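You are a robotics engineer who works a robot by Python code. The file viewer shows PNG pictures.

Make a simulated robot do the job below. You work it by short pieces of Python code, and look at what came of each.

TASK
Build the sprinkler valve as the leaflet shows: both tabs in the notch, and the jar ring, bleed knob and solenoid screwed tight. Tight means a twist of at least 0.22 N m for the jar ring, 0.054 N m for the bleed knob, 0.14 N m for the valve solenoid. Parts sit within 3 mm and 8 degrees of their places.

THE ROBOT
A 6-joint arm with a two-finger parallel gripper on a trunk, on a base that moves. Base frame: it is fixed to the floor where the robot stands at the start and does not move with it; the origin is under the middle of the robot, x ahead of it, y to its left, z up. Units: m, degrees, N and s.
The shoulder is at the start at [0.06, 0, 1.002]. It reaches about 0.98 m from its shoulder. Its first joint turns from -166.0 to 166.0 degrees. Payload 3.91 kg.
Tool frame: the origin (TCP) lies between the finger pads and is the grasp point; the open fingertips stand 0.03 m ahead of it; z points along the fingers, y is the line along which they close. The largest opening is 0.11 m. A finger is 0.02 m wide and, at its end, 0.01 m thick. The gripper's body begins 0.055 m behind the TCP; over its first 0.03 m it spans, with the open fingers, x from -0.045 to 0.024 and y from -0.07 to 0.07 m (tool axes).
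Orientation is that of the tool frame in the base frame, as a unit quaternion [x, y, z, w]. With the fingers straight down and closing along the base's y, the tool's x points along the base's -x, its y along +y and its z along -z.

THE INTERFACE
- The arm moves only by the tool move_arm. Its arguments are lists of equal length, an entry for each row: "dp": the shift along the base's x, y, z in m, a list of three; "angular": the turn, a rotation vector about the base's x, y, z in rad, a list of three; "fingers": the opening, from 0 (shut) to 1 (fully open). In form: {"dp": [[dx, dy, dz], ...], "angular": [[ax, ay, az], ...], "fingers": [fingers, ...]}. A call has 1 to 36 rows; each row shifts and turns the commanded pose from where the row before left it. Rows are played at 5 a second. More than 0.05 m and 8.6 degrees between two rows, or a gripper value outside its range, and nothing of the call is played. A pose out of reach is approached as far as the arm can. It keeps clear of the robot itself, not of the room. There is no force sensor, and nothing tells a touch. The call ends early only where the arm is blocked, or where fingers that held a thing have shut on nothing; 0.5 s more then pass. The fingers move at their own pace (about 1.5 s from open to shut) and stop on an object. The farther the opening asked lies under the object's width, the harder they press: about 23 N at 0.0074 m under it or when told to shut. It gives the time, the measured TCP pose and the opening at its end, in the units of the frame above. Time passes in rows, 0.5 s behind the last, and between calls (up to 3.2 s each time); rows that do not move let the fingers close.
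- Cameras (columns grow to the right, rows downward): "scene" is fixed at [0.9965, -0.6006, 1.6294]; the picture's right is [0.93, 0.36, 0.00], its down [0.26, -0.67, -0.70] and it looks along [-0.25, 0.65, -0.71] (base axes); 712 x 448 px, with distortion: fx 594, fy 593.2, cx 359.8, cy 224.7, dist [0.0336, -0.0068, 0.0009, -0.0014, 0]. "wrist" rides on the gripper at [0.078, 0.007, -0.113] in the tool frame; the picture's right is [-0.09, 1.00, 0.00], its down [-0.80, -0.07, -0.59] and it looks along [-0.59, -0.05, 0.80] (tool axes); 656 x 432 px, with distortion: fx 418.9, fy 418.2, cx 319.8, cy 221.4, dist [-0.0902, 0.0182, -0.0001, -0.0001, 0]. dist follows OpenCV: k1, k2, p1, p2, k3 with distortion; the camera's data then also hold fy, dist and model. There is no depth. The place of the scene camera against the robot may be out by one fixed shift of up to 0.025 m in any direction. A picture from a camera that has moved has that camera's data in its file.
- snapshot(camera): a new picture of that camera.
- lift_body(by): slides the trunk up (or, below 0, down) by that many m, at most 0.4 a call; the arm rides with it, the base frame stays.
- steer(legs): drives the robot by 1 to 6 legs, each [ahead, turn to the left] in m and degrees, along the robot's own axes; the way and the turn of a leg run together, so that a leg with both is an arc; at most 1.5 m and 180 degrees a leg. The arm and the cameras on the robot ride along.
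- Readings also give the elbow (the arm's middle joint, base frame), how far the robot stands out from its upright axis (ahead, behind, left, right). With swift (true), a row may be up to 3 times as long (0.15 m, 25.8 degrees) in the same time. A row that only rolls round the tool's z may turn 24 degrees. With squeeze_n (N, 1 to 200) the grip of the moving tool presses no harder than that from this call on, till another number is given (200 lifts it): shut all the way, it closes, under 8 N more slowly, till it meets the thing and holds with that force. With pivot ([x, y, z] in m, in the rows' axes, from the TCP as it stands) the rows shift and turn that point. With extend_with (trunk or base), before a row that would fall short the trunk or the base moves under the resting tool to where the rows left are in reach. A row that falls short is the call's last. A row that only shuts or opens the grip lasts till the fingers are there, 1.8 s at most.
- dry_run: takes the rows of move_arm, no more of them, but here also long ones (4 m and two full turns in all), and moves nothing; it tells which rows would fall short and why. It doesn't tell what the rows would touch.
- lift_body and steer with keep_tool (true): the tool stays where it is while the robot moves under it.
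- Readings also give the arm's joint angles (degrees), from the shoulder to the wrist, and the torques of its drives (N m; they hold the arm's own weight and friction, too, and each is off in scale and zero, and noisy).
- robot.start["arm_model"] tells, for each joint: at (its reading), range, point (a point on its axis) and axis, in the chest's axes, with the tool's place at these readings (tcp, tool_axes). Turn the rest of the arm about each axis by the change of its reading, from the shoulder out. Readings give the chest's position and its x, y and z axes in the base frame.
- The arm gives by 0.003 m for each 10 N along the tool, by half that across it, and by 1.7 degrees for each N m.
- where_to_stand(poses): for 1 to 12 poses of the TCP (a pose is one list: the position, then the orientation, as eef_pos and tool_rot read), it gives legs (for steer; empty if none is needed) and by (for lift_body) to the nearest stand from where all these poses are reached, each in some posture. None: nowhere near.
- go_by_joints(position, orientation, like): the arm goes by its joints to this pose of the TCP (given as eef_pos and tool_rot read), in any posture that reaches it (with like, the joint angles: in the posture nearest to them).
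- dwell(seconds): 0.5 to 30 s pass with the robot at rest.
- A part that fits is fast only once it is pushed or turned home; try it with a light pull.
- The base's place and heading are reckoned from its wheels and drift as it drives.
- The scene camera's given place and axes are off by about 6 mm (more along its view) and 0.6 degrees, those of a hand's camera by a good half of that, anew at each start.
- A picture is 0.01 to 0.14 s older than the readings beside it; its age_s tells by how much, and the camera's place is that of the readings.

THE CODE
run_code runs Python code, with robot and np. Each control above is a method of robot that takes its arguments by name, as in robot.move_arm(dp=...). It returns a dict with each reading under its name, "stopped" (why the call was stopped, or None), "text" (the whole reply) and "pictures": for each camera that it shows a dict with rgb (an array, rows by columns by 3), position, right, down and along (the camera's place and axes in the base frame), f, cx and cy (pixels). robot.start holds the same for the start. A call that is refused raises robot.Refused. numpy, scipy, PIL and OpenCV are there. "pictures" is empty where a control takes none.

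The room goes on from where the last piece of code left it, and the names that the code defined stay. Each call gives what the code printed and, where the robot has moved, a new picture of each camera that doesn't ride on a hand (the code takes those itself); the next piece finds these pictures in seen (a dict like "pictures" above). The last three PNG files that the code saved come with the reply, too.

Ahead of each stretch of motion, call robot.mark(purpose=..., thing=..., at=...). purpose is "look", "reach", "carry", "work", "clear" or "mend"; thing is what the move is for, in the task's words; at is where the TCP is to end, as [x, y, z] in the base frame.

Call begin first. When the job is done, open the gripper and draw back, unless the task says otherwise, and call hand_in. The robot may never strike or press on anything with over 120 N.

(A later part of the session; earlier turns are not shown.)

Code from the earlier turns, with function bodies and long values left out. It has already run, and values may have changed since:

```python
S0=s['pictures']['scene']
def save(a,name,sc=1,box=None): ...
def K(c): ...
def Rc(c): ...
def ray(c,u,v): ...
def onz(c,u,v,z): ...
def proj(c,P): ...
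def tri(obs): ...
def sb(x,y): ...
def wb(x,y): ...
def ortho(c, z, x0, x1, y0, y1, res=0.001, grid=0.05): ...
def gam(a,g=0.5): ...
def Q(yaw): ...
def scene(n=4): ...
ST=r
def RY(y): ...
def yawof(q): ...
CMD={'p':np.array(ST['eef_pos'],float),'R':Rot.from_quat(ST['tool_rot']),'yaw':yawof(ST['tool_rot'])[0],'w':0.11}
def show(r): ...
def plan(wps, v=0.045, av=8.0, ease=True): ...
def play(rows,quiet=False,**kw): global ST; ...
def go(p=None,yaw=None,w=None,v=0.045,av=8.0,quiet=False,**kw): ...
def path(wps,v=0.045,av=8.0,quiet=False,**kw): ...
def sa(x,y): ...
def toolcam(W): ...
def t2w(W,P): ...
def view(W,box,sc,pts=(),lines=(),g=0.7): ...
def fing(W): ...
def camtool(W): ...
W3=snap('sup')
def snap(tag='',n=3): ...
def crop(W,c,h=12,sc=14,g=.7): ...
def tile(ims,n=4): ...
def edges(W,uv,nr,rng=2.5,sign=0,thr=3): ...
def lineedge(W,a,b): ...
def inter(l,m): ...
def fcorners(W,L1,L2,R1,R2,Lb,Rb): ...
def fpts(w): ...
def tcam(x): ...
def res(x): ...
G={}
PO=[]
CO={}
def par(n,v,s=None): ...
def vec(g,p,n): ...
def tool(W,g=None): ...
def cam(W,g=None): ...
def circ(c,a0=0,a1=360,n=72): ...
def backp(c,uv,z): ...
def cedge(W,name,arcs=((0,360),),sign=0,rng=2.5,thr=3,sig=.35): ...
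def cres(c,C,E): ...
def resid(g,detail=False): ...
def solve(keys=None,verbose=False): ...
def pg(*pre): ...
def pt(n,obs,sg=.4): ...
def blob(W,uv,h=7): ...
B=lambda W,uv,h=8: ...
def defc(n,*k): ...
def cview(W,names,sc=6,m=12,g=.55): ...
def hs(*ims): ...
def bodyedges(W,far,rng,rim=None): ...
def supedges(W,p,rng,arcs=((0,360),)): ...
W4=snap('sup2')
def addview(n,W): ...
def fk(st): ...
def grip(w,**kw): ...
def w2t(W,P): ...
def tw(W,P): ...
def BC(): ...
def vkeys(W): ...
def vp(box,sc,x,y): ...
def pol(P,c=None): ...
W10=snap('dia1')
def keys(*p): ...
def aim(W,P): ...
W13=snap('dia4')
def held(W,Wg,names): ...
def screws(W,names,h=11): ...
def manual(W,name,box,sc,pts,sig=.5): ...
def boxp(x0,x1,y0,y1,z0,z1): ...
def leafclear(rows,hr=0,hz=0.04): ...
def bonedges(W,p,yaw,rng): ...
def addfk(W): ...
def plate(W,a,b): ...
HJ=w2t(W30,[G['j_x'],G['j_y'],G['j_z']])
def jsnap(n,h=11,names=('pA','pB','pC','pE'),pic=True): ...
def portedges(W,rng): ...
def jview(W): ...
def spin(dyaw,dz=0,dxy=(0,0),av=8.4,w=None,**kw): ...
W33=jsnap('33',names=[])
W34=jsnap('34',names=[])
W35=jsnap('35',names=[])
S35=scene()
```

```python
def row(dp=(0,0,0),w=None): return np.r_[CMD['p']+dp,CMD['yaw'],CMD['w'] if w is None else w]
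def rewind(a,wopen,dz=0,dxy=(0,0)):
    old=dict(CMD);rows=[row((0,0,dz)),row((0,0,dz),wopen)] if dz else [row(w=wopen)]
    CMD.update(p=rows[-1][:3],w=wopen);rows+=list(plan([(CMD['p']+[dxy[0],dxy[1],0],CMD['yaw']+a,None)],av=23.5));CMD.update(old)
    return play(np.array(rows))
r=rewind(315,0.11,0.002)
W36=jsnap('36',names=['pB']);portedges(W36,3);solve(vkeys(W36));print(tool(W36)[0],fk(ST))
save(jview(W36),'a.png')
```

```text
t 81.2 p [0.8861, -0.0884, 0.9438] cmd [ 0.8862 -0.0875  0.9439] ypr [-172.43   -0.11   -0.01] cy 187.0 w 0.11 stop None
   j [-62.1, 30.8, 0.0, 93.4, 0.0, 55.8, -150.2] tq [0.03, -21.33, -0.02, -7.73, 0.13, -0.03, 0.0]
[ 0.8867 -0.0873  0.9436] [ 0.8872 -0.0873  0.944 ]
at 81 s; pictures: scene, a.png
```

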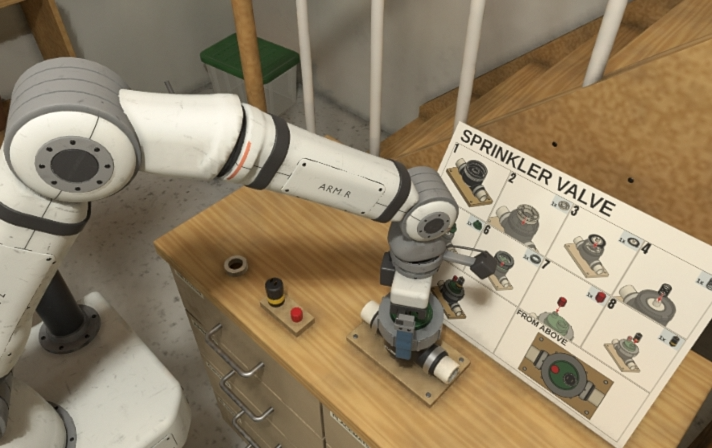

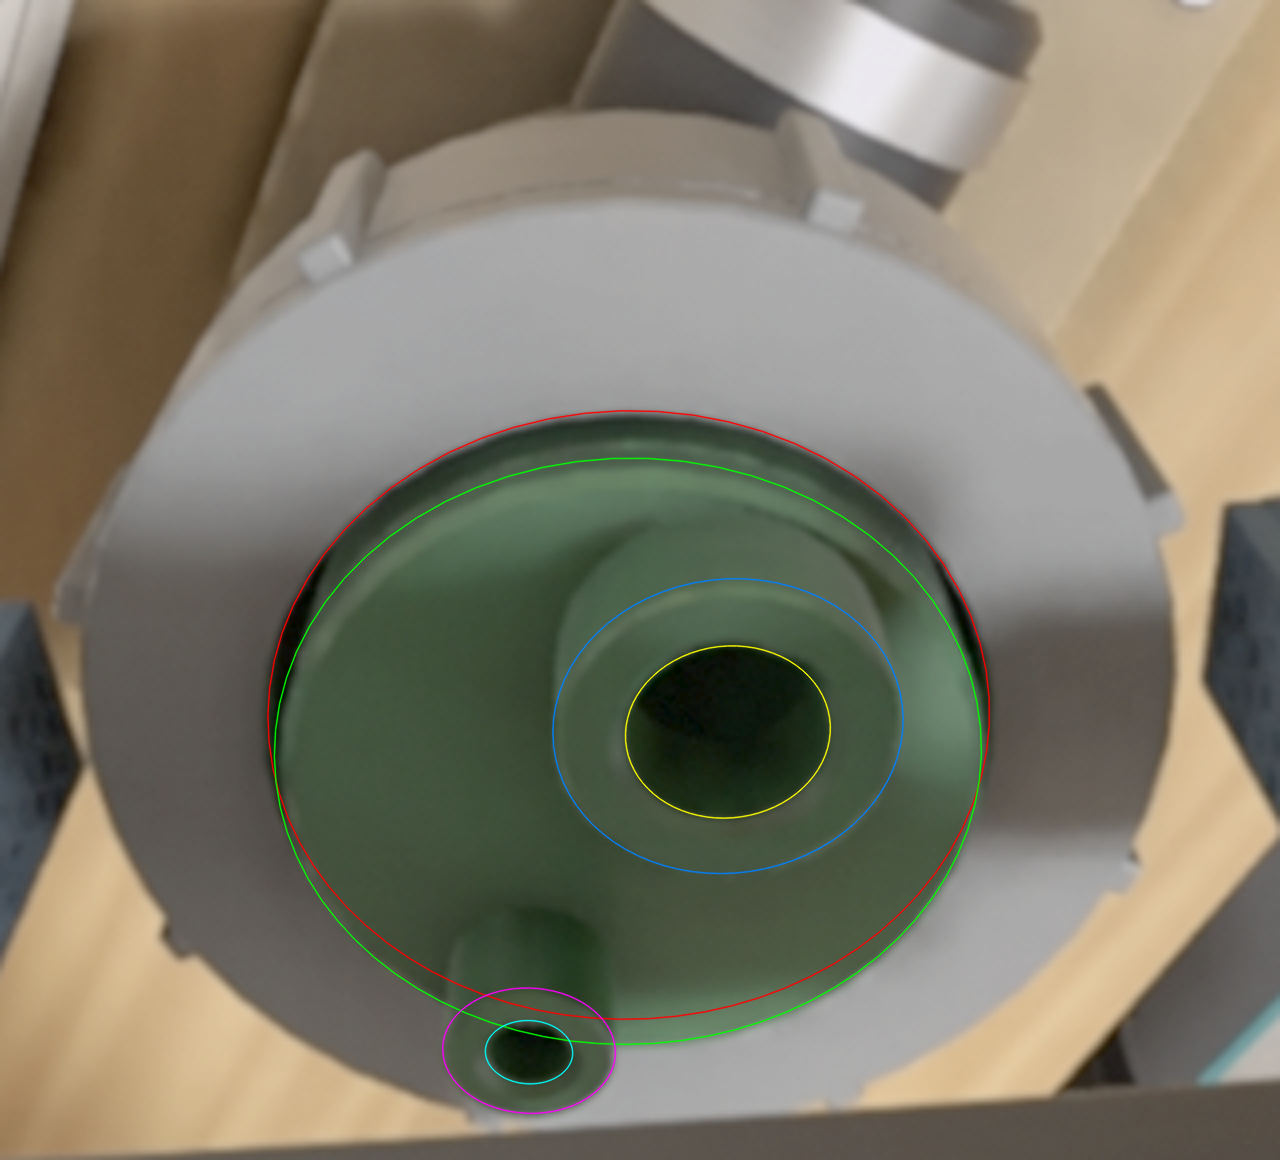

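```python
grip(0,quiet=True,squeeze_n=9)
for a in (-190,-125):
    r=spin(a,a/360*0.0044,av=22)
    if r['stopped'] or abs(r['joint torques'][6])>0.2: break
W37=jsnap('37',names=['pB']);portedges(W37,3);solve(vkeys(W37));print(tool(W37)[0],fk(ST))
save(jview(W37),'a.png')
```

```text
t 84.9 p [0.8857, -0.0875, 0.9412] cmd [ 0.8862 -0.0875  0.9416] ypr [-2.98 -0.11  0.  ] cy -3.0 w 0.0922 stop None
   j [-62.2, 30.9, 0.0, 93.7, -0.1, 55.2, 40.6] tq [0.47, -20.1, -0.19, -7.36, 0.16, -0.56, -0.01]
t 86.7 p [0.8871, -0.087, 0.9393] cmd [ 0.8862 -0.0875  0.94  ] ypr [-127.95    0.      0.  ] cy -128.0 w 0.0922 stop None
   j [-62.2, 31.1, 0.0, 93.6, 0.0, 55.3, 165.5] tq [0.97, -19.46, -0.02, -5.26, -0.34, 0.61, 0.08]
[ 0.8895 -0.0855  0.939 ] [ 0.8867 -0.0864  0.9399]
at 87 s; pictures: scene, a.png
```

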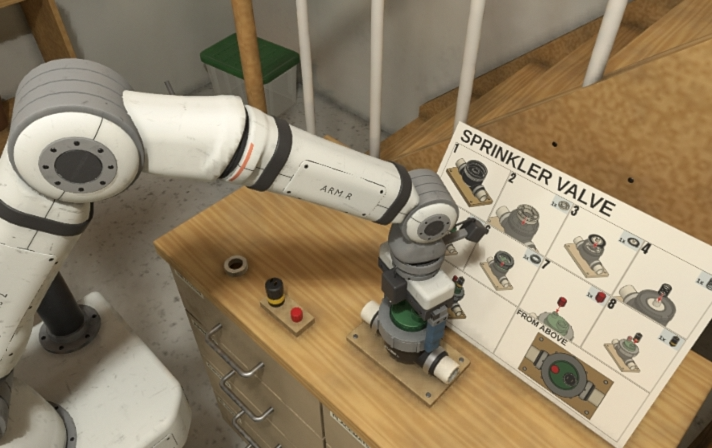

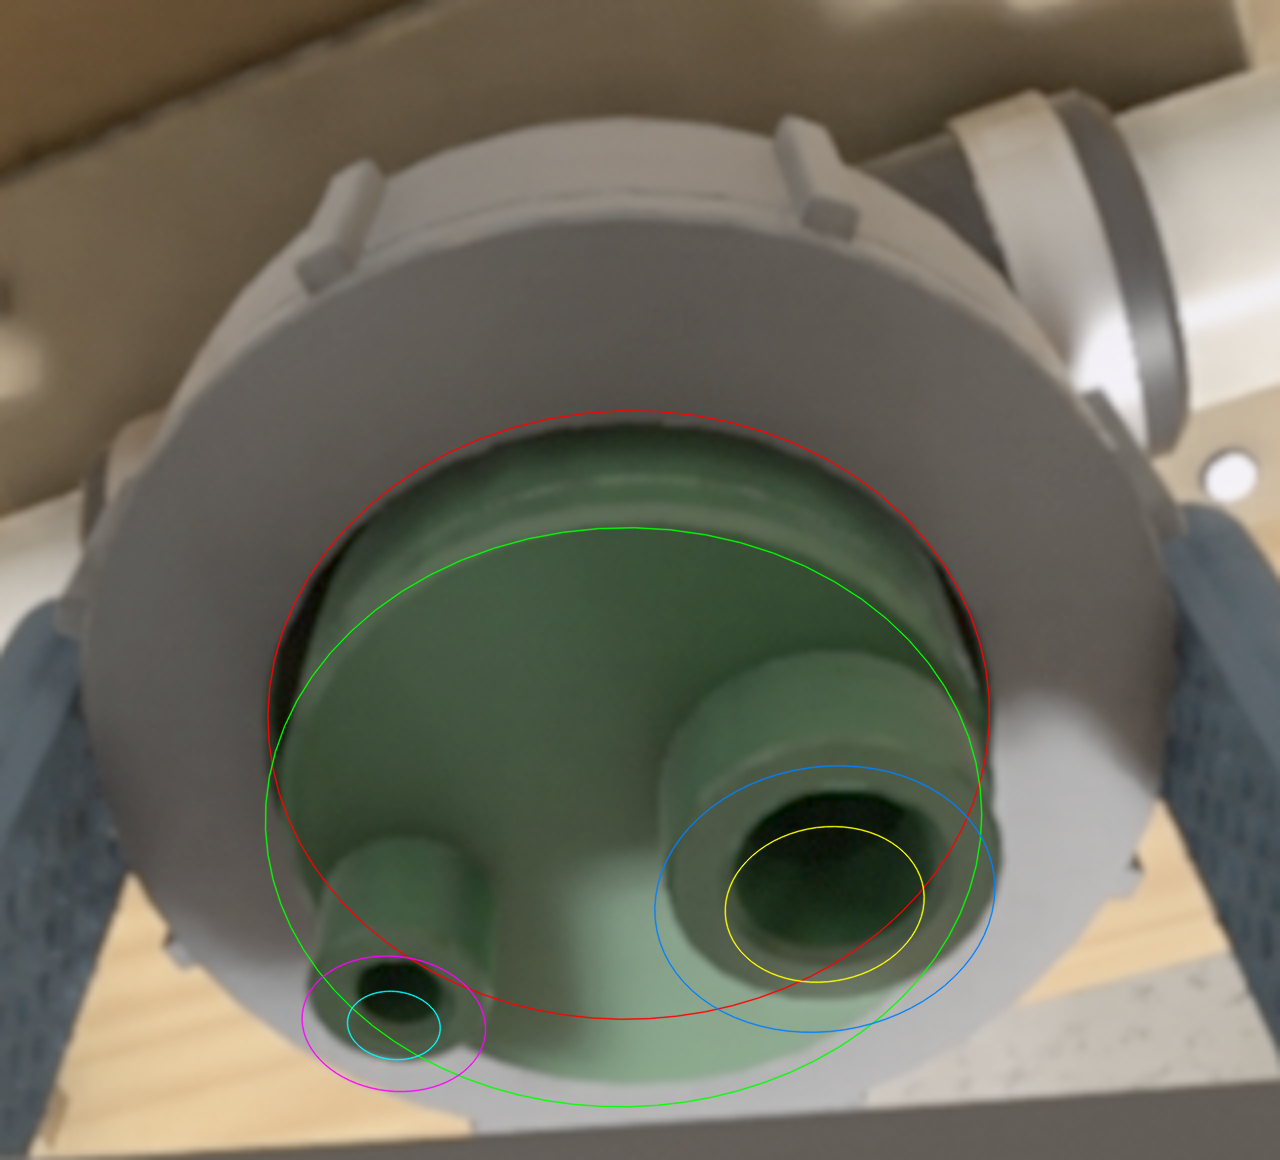

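```python
def dropview(W):
    PO[:]=[o for o in PO if o[0] is not W]
    for k in [k for k in CO if k[0]==id(W)]: CO.pop(k)
    for k in vkeys(W): G[k]=0
dropview(W37)
r=rewind(315,0.11,0.0,(0.0001,0))
grip(0,quiet=True,squeeze_n=9)
for a in (-115,-100,-100):
    r=spin(a,a/360*0.004,av=20)
    if r['stopped'] or abs(r['joint torques'][6])>0.2: break
W38=jsnap('38',names=[]);print(tool(W38)[0],fk(ST))
save(jview(W38),'a.png')
```

```text
t 90.8 p [0.8859, -0.0887, 0.9391] cmd [ 0.8863 -0.0875  0.94  ] ypr [-172.66   -0.13    0.22] cy 187.0 w 0.1103 stop None
   j [-62.1, 31.1, 0.0, 93.8, -0.1, 55.2, -149.9] tq [0.18, -21.05, -0.02, -7.69, 0.1, -0.11, 0.03]
t 94.2 p [0.8867, -0.0879, 0.9375] cmd [ 0.8863 -0.0875  0.9388] ypr [72.34 -0.16  0.02] cy 72.0 w 0.0918 stop None
   j [-62.1, 31.2, 0.0, 93.8, 0.1, 54.9, -35.0] tq [-0.22, -21.21, -0.14, -7.49, -0.08, 0.2, -0.06]
t 95.7 p [0.8877, -0.086, 0.937] cmd [ 0.8863 -0.0875  0.9377] ypr [-27.91  -0.11   0.03] cy -28.0 w 0.0918 stop None
   j [-62.2, 31.2, 0.0, 94.0, 0.0, 54.7, 65.5] tq [-0.69, -22.23, 0.0, -6.73, 0.08, 0.29, 0.05]
t 97.6 p [0.8865, -0.0887, 0.9351] cmd [ 0.8863 -0.0875  0.9365] ypr [-128.05   -0.05    0.1 ] cy -128.0 w 0.0918 stop None
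   j [-62.2, 31.4, 0.0, 93.9, -0.1, 54.7, 165.5] tq [-0.23, -20.93, -0.27, -7.13, 0.08, -0.26, 0.07]
[ 0.8864 -0.0872  0.9354] [ 0.8867 -0.0868  0.9353]
at 98 s; pictures: scene, a.png
```

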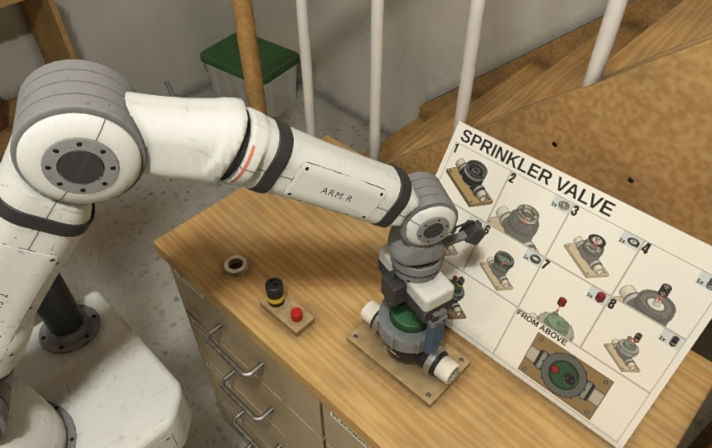

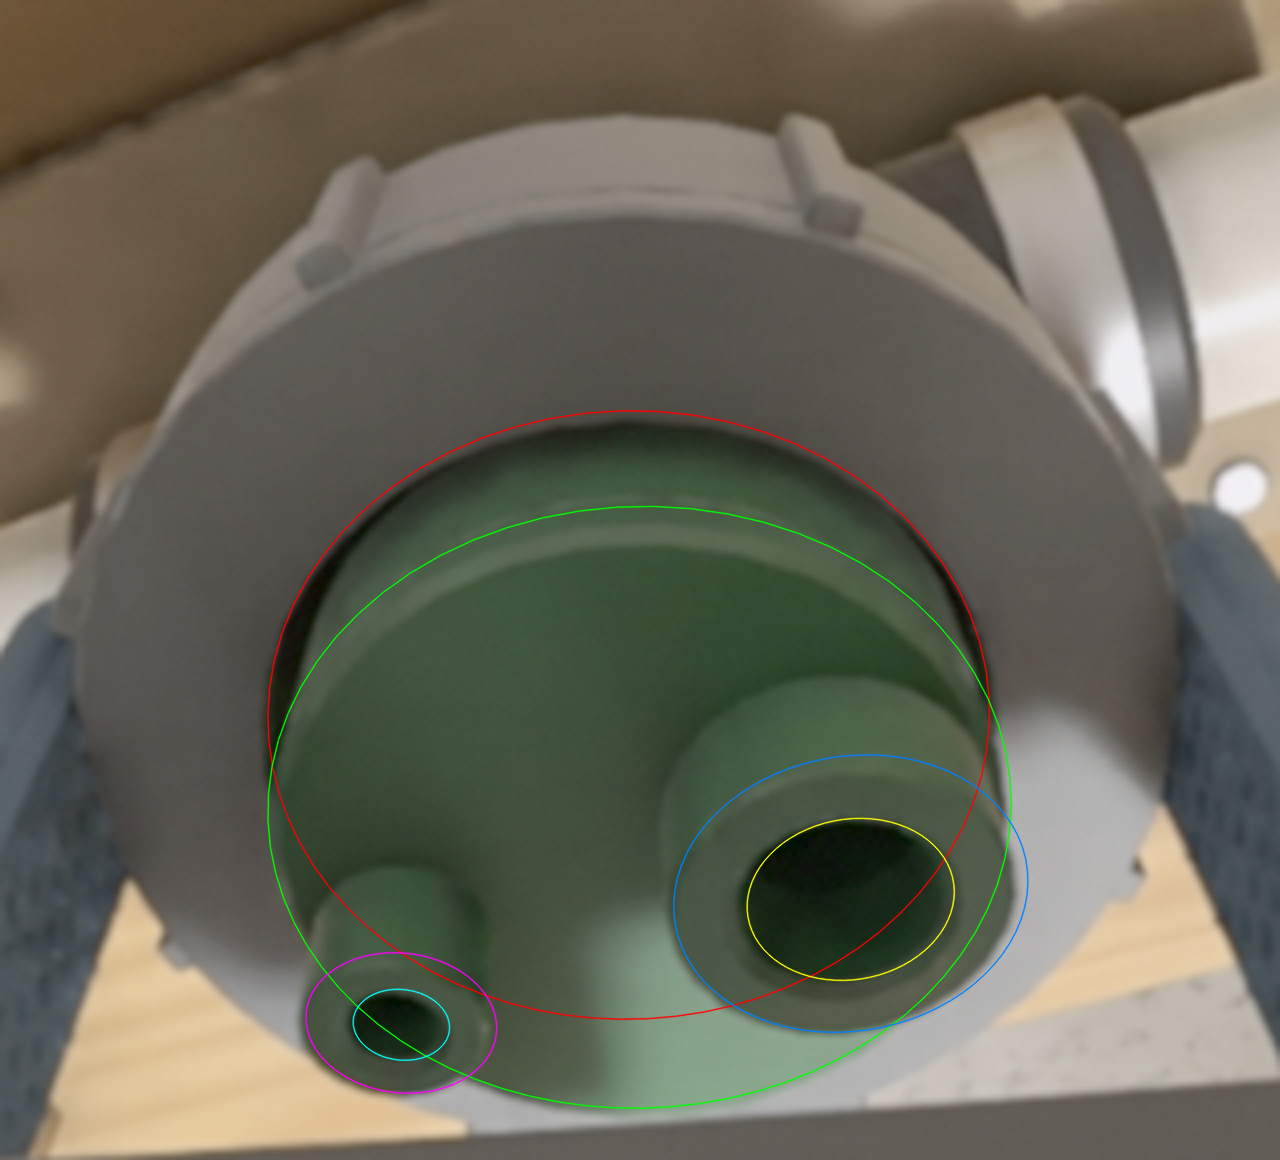

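```python
r=rewind(315,0.11,0.0)
grip(0,quiet=True,squeeze_n=9)
for a in (-60,-30,-24,-24,-24,-24,-24,-24,-24,-24):
    r=spin(a,a/360*0.004,av=12)
    if r['stopped'] or abs(r['joint torques'][6])>0.17: break
W39=jsnap('39',names=[]);print(tool(W39)[0],fk(ST))
save(jview(W39),'a.png')
```

```text
t 101.8 p [0.8859, -0.0879, 0.9361] cmd [ 0.8863 -0.0875  0.9365] ypr [-172.55   -0.24    0.21] cy 187.0 w 0.1099 stop None
   j [-62.1, 31.5, 0.0, 93.8, -0.1, 55.0, -149.9] tq [-0.13, -21.1, -0.07, -7.88, 0.07, 0.01, -0.02]
t 104.9 p [0.8858, -0.0865, 0.9353] cmd [ 0.8863 -0.0875  0.9359] ypr [127.43  -0.15   0.2 ] cy 127.0 w 0.0918 stop None
   j [-62.1, 31.5, 0.0, 93.8, 0.3, 54.8, -90.0] tq [1.77, -21.08, -0.27, -7.08, -0.35, -0.09, -0.09]
t 106.0 p [0.8862, -0.0864, 0.935] cmd [ 0.8863 -0.0875  0.9355] ypr [97.46 -0.18  0.31] cy 97.0 w 0.0918 stop None
   j [-62.1, 31.4, 0.0, 94.0, 0.4, 54.6, -60.4] tq [1.04, -22.47, -0.05, -6.56, -0.22, 0.64, 0.04]
t 106.9 p [0.8864, -0.0872, 0.9338] cmd [ 0.8863 -0.0875  0.9353] ypr [74.06 -0.16  0.02] cy 73.0 w 0.0919 stop None
   j [-62.1, 31.5, 0.0, 94.0, 0.3, 54.5, -36.8] tq [0.93, -21.19, -0.03, -6.15, -0.12, 0.6, 0.28]
[ 0.8863 -0.0871  0.9341] [ 0.8865 -0.0867  0.9337]
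at 107 s; pictures: scene, a.png
```

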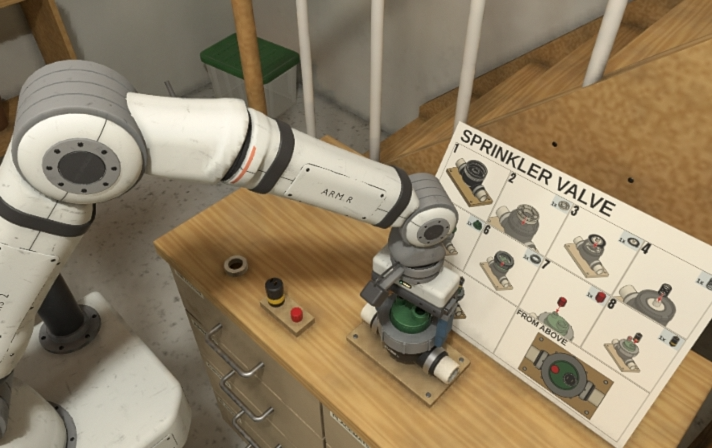

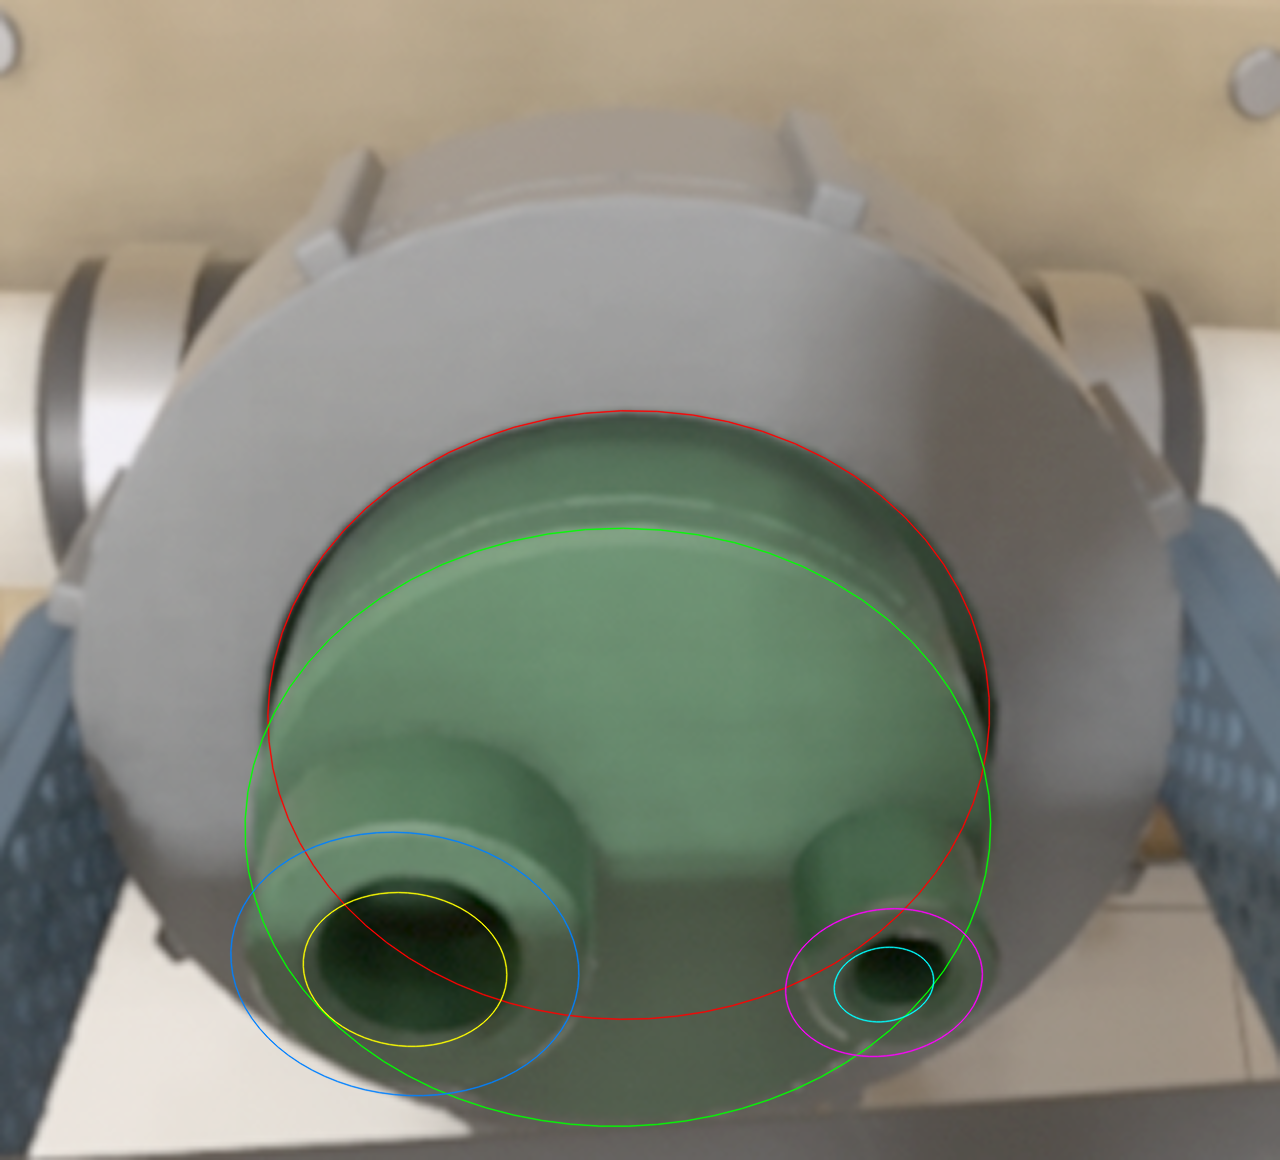

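```python
r=spin(-7,0,av=3.5)
W40=jsnap('40',names=[]);print(tool(W40)[0],fk(ST))
save(jview(W40),'a.png')
```

```text
t 107.8 p [0.8865, -0.0873, 0.9338] cmd [ 0.8863 -0.0875  0.9353] ypr [67.   -0.29  0.22] cy 66.0 w 0.0919 stop None
   j [-62.1, 31.4, 0.0, 94.1, 0.3, 54.3, -29.9] tq [1.24, -21.14, -0.17, -5.87, 0.1, 0.53, 0.38]
[ 0.8864 -0.0869  0.9342] [ 0.8866 -0.0866  0.9342]
at 108 s; pictures: scene, a.png
```

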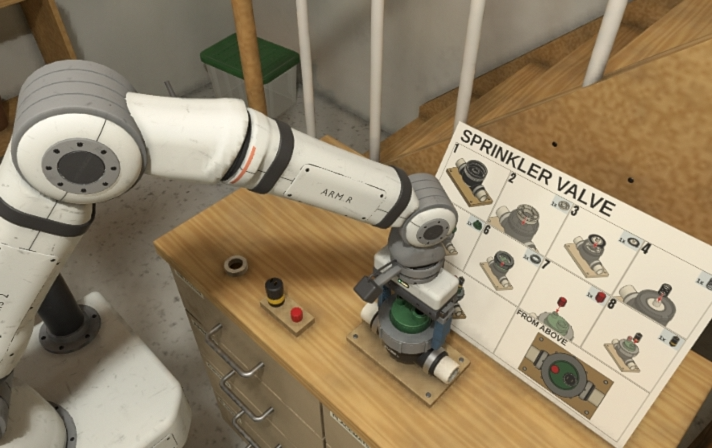

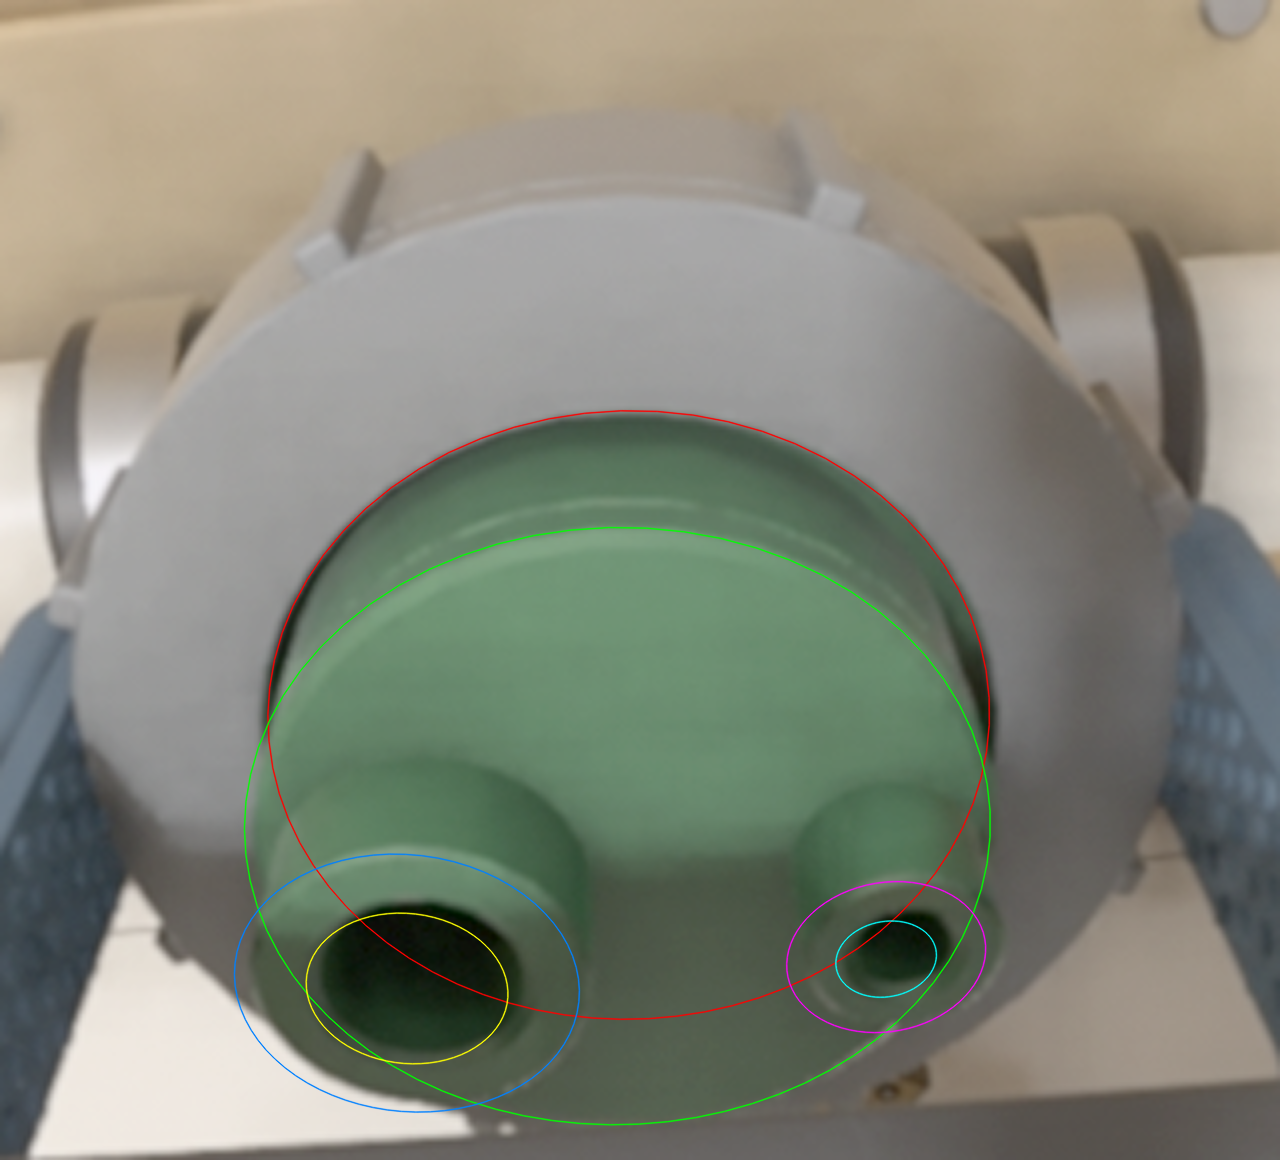

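```python
r=spin(-4,0,av=2)
W41=jsnap('41',names=[])
cS=cam(S0)
kt,e=tri([(cam(W3),*wb(167,76)),(cam(W10),*wb(152,525)),(cam(W13),*wb(52,272)),(cS,*vp((205,235),9,823,688))]);print(kt,e)
ot,e=tri([(cam(W10),*wb(226,522)),(cS,*vp((205,235),9,620,440))]);print(ot,e)
blk,e=tri([(cam(W3),*wb(229,190)),(cam(W4),*wb(526,155)),(cam(W13),*wb(141,209)),(cS,*vp((205,235),9,988,745))]);print(blk,e)
for n,v in dict(k_x=kt[0],k_y=kt[1],k_z=kt[2],k_r=.009,k_zb=blk[2],o_x=ot[0],o_y=ot[1],o_z=ot[2],o_r=.014).items(): par(n,v,.01)
defc('kt','k_x','k_y','k_z','k_r');defc('kb','k_x','k_y','k_zb','k_r');defc('ot','o_x','o_y','o_z','o_r');defc('ob','o_x','o_y','k_zb','o_r')
save(hs(*[cview(W,['kt','kb'],5,8,.8) for W in (W3,W10,W13)],cview(S0,['kt','kb'],12,4,.8)),'a.png')
save(hs(cview(W10,['ot','ob'],7,12,.7),cview(S0,['ot','ob'],20,5,.7)),'b.png');save(jview(W41),'c.png')
```

```text
t 108.6 p [0.885, -0.0888, 0.9342] cmd [ 0.8863 -0.0875  0.9353] ypr [63.6  -0.35 -0.08] cy 62.0 w 0.0926 stop None
   j [-62.1, 31.2, 0.0, 94.4, 0.2, 54.1, -26.4] tq [1.38, -21.21, -0.26, -6.15, 0.5, 0.36, 0.72]
[ 0.7039 -0.0955  0.857 ] [np.float64(0.0008), np.float64(0.0005), np.float64(0.0009), np.float64(0.0011)]
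[ 0.6573 -0.0758  0.8848] [np.float64(0.0004), np.float64(0.0004)]
[ 0.7299 -0.0851  0.8399] [np.float64(0.0004), np.float64(0.0002), np.float64(0.0004), np.float64(0.0005)]
at 109 s; pictures: scene, a.png, b.png, c.png
```

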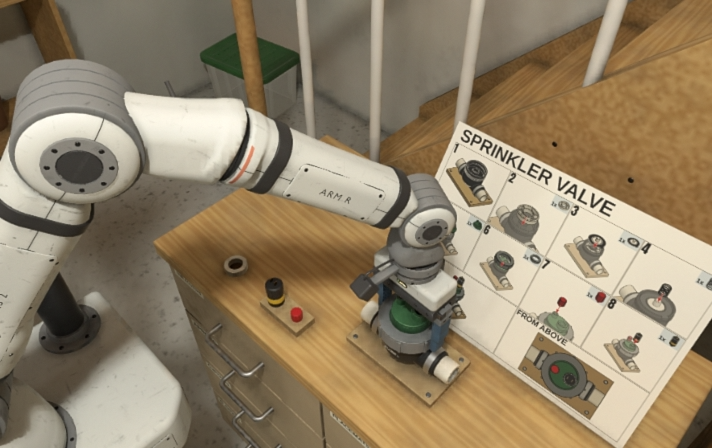

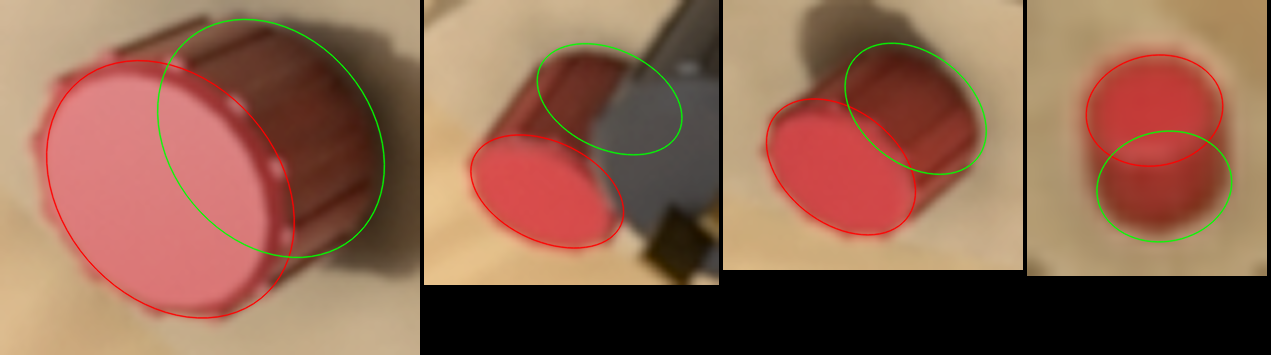

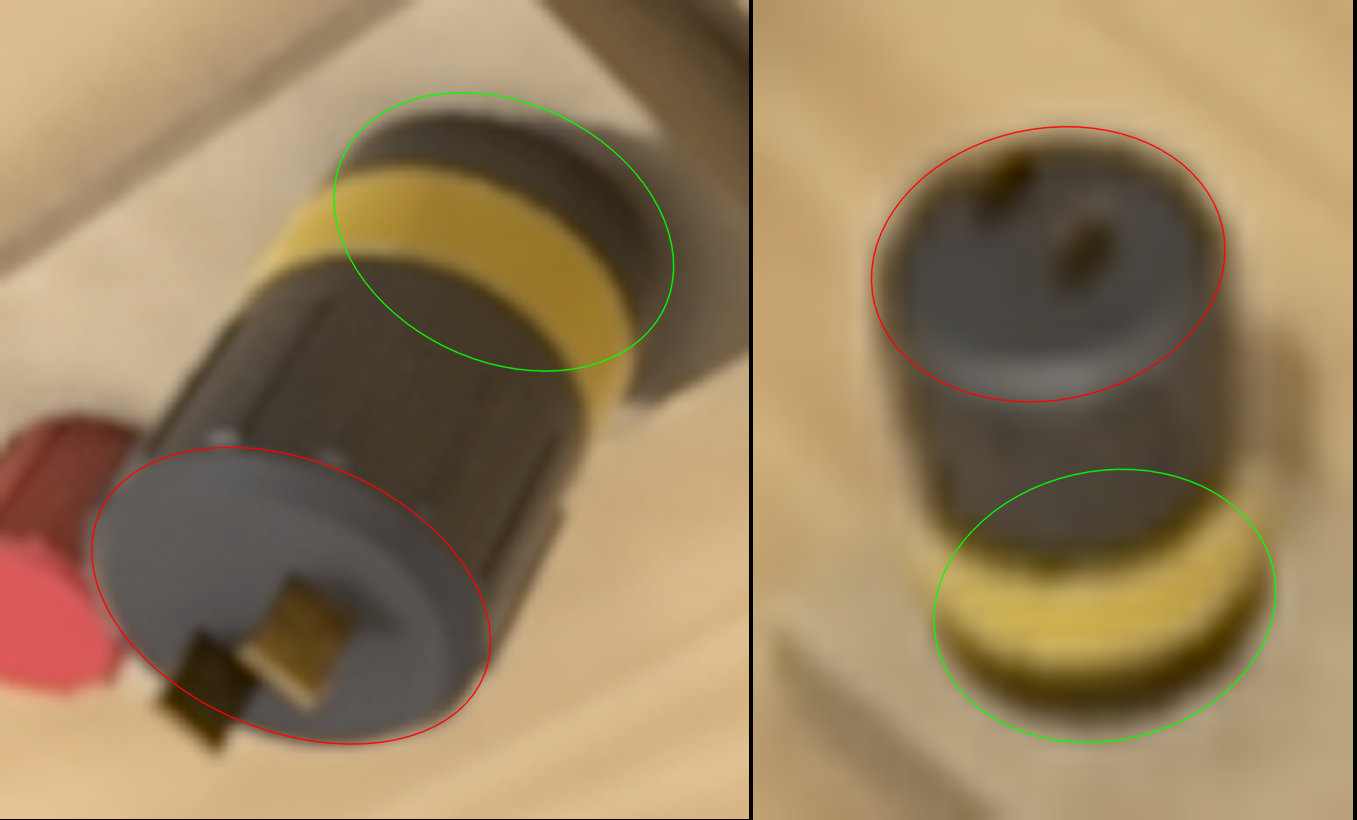

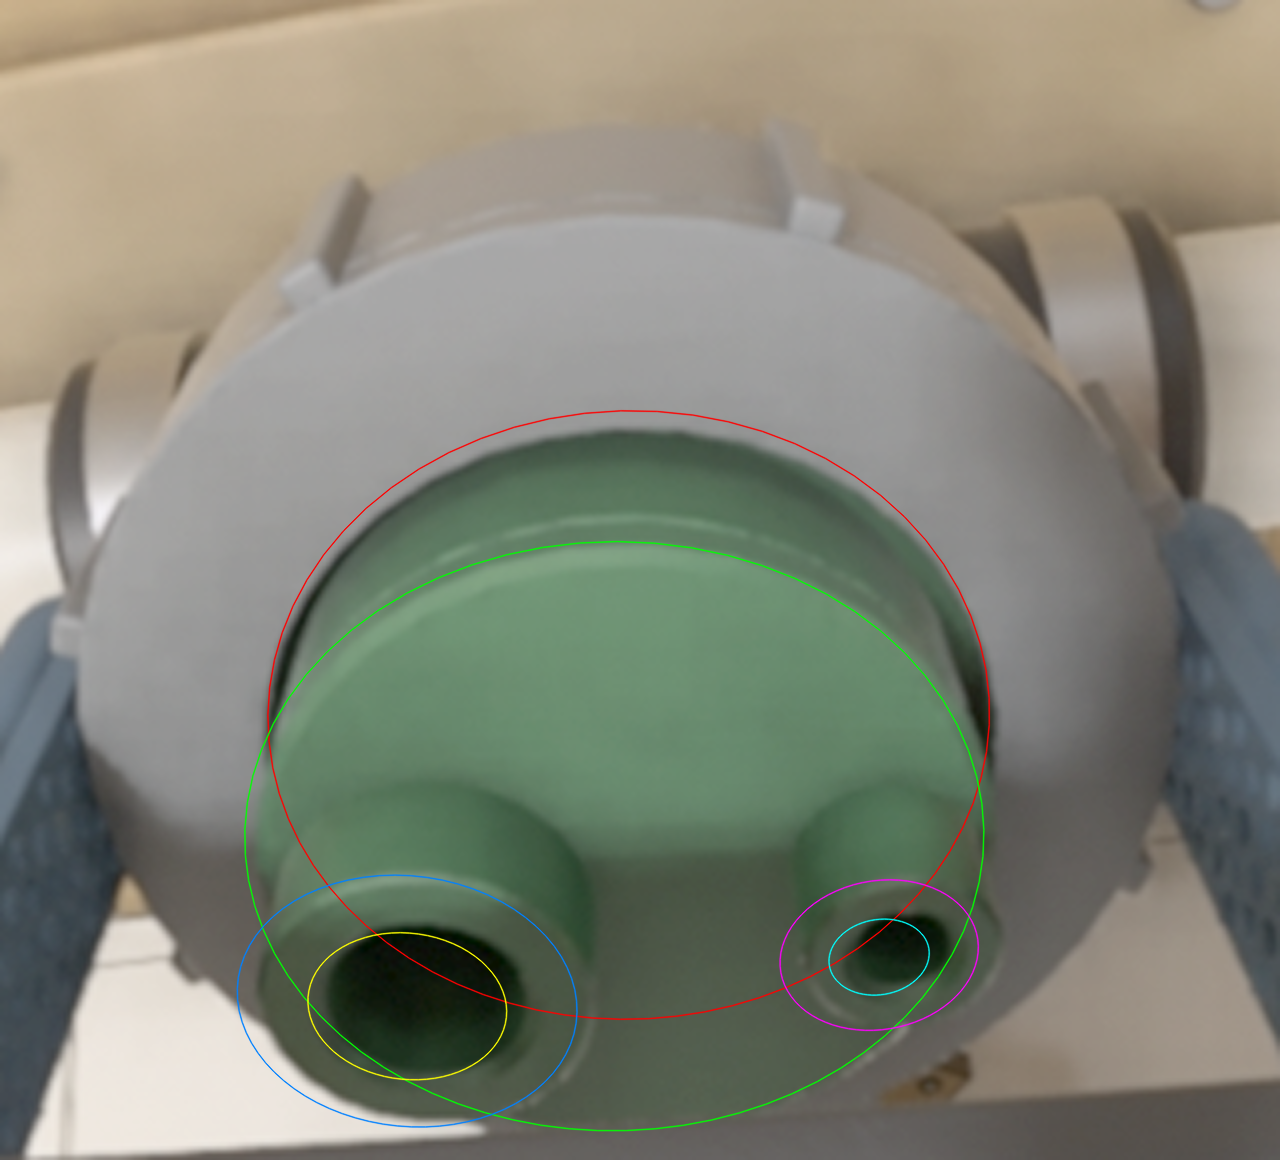

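```python
robot.mark(purpose='clear',thing='jar ring',at=[*BC(),1.0])
grip(0.11,quiet=True)
KC=[G['k_x'],G['k_y']]
rows=plan([([*CMD['p'][:2],0.985],66,0.11),([0.87,-0.088,1.005],76,0.10),([0.76,-0.093,0.99],108,0.055),([0.712,-0.095,0.95],126,0.04),([*KC,0.915],135,0.036)],v=[.022,.03,.04,.035,.025],av=8.4)
lc=leafclear(rows);assert lc.min()>.02
robot.mark(purpose='reach',thing='bleed knob',at=[*KC,0.878])
r=play(rows)
W42=jsnap('42',names=[]);print(tool(W42)[0],fk(ST));save(gam(W42,.8),'a.png',2)
S42=scene();save(gam(S42,.6),'b.png',9,(360,275,460,375));save(cview(W42,['kt','kb'],9,25,.8),'c.png')
```

```text
t 112.2 p [0.7046, -0.0955, 0.9152] cmd [ 0.7039 -0.0955  0.915 ] ypr [135.48  -0.15  -0.06] cy 135.0 w 0.0671 stop None
   j [-76.3, 17.3, 0.0, 121.4, 0.1, 41.4, -83.9] tq [-0.55, -15.67, -0.01, -5.72, 0.16, -0.17, 0.13]
[ 0.7041 -0.0952  0.9147] [ 0.7039 -0.0951  0.9142]
at 113 s; pictures: scene, a.png, b.png, c.png
```

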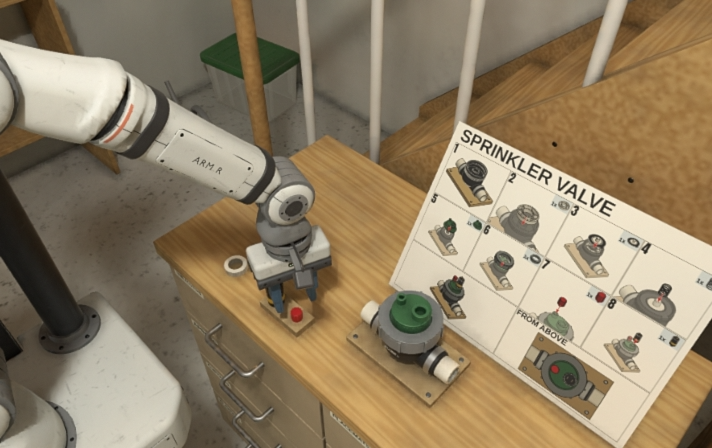

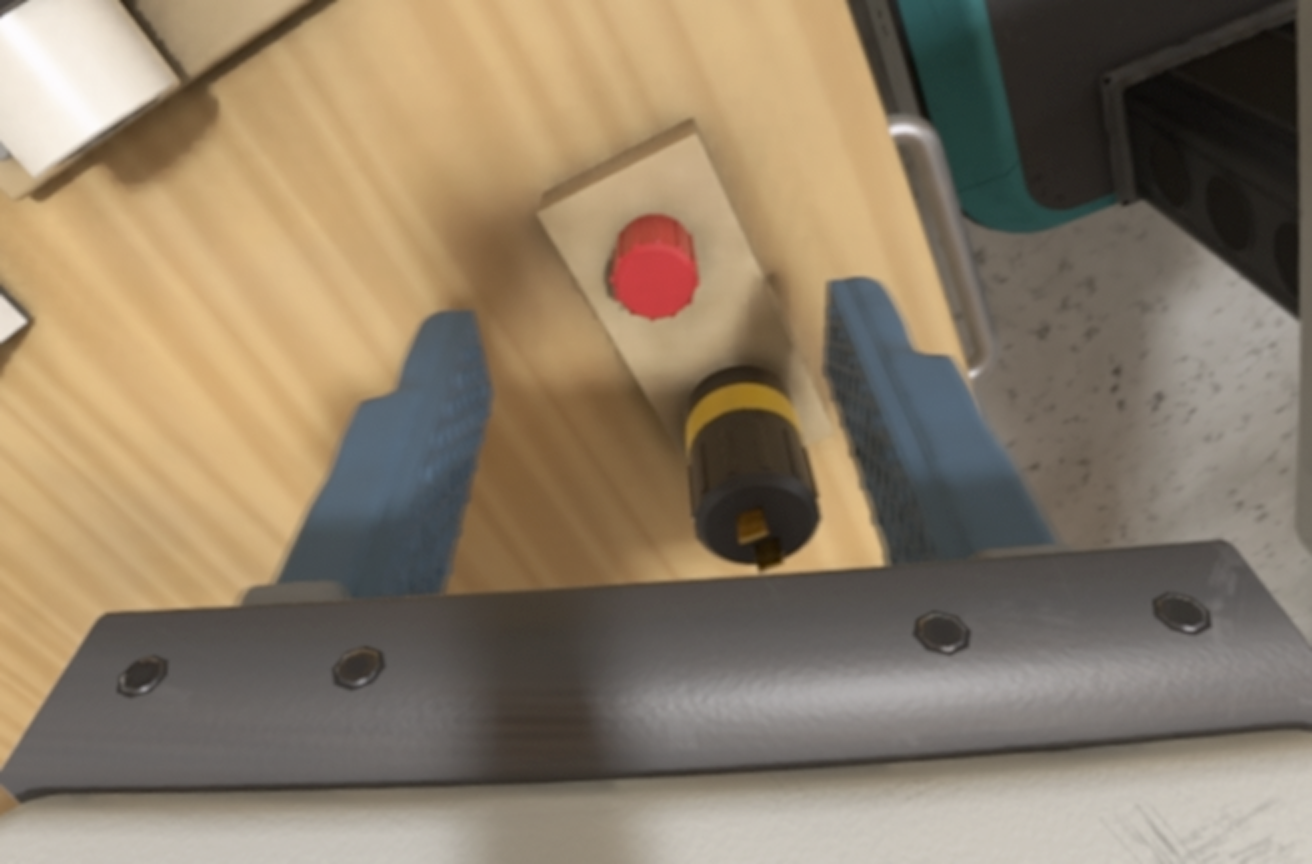

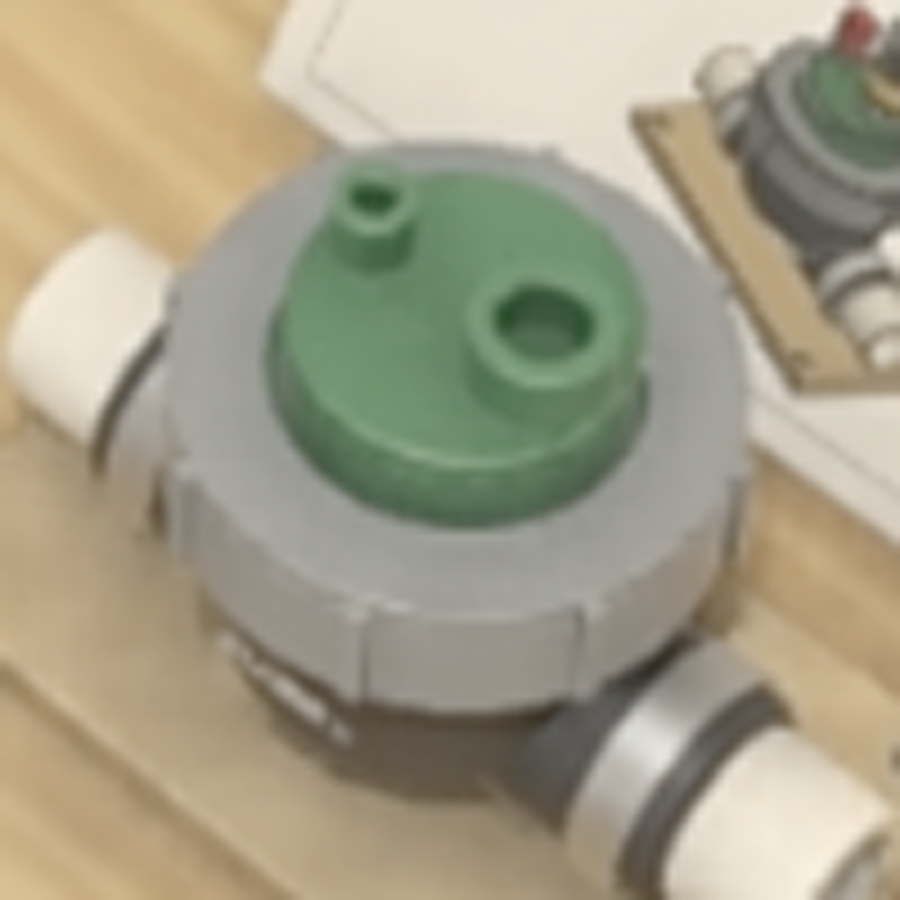

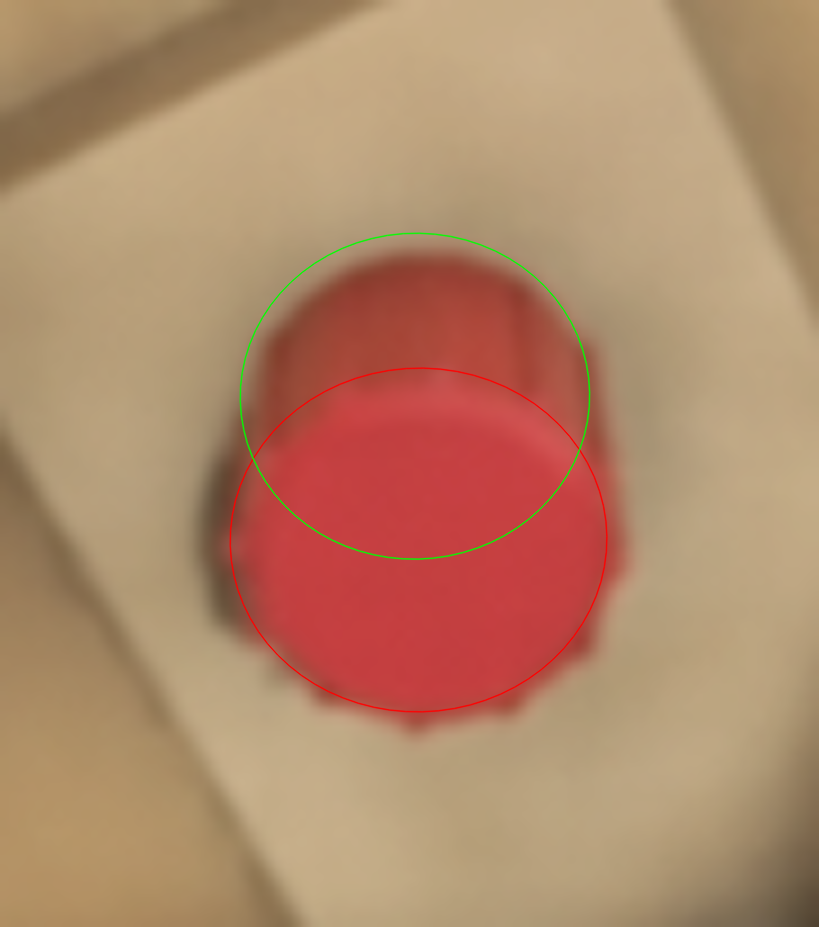

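```python
tg=aim(W42,[G['k_x']-.0004,G['k_y']+.0001,0.8785])
r=play(np.array([row(w=0.034)]+[np.r_[x[:4],0.032] for x in plan([(tg,135,None)],v=0.012)]),squeeze_n=200)
W43=jsnap('43',names=[]);print(tool(W43)[0],fk(ST));save(cview(W43,['kt','kb'],8,40,.8),'c.png')
```

```text
t 115.0 p [0.7017, -0.0958, 0.8785] cmd [ 0.7033 -0.0956  0.8788] ypr [135.44  -0.04  -0.11] cy 135.0 w 0.0334 stop None
   j [-76.4, 21.1, 0.0, 123.2, 0.2, 35.6, -83.8] tq [-0.18, -16.99, 0.15, -5.68, 0.06, -0.07, 0.0]
[ 0.7022 -0.0955  0.878 ] [ 0.7025 -0.0954  0.8777]
at 115 s; pictures: scene, c.png
```

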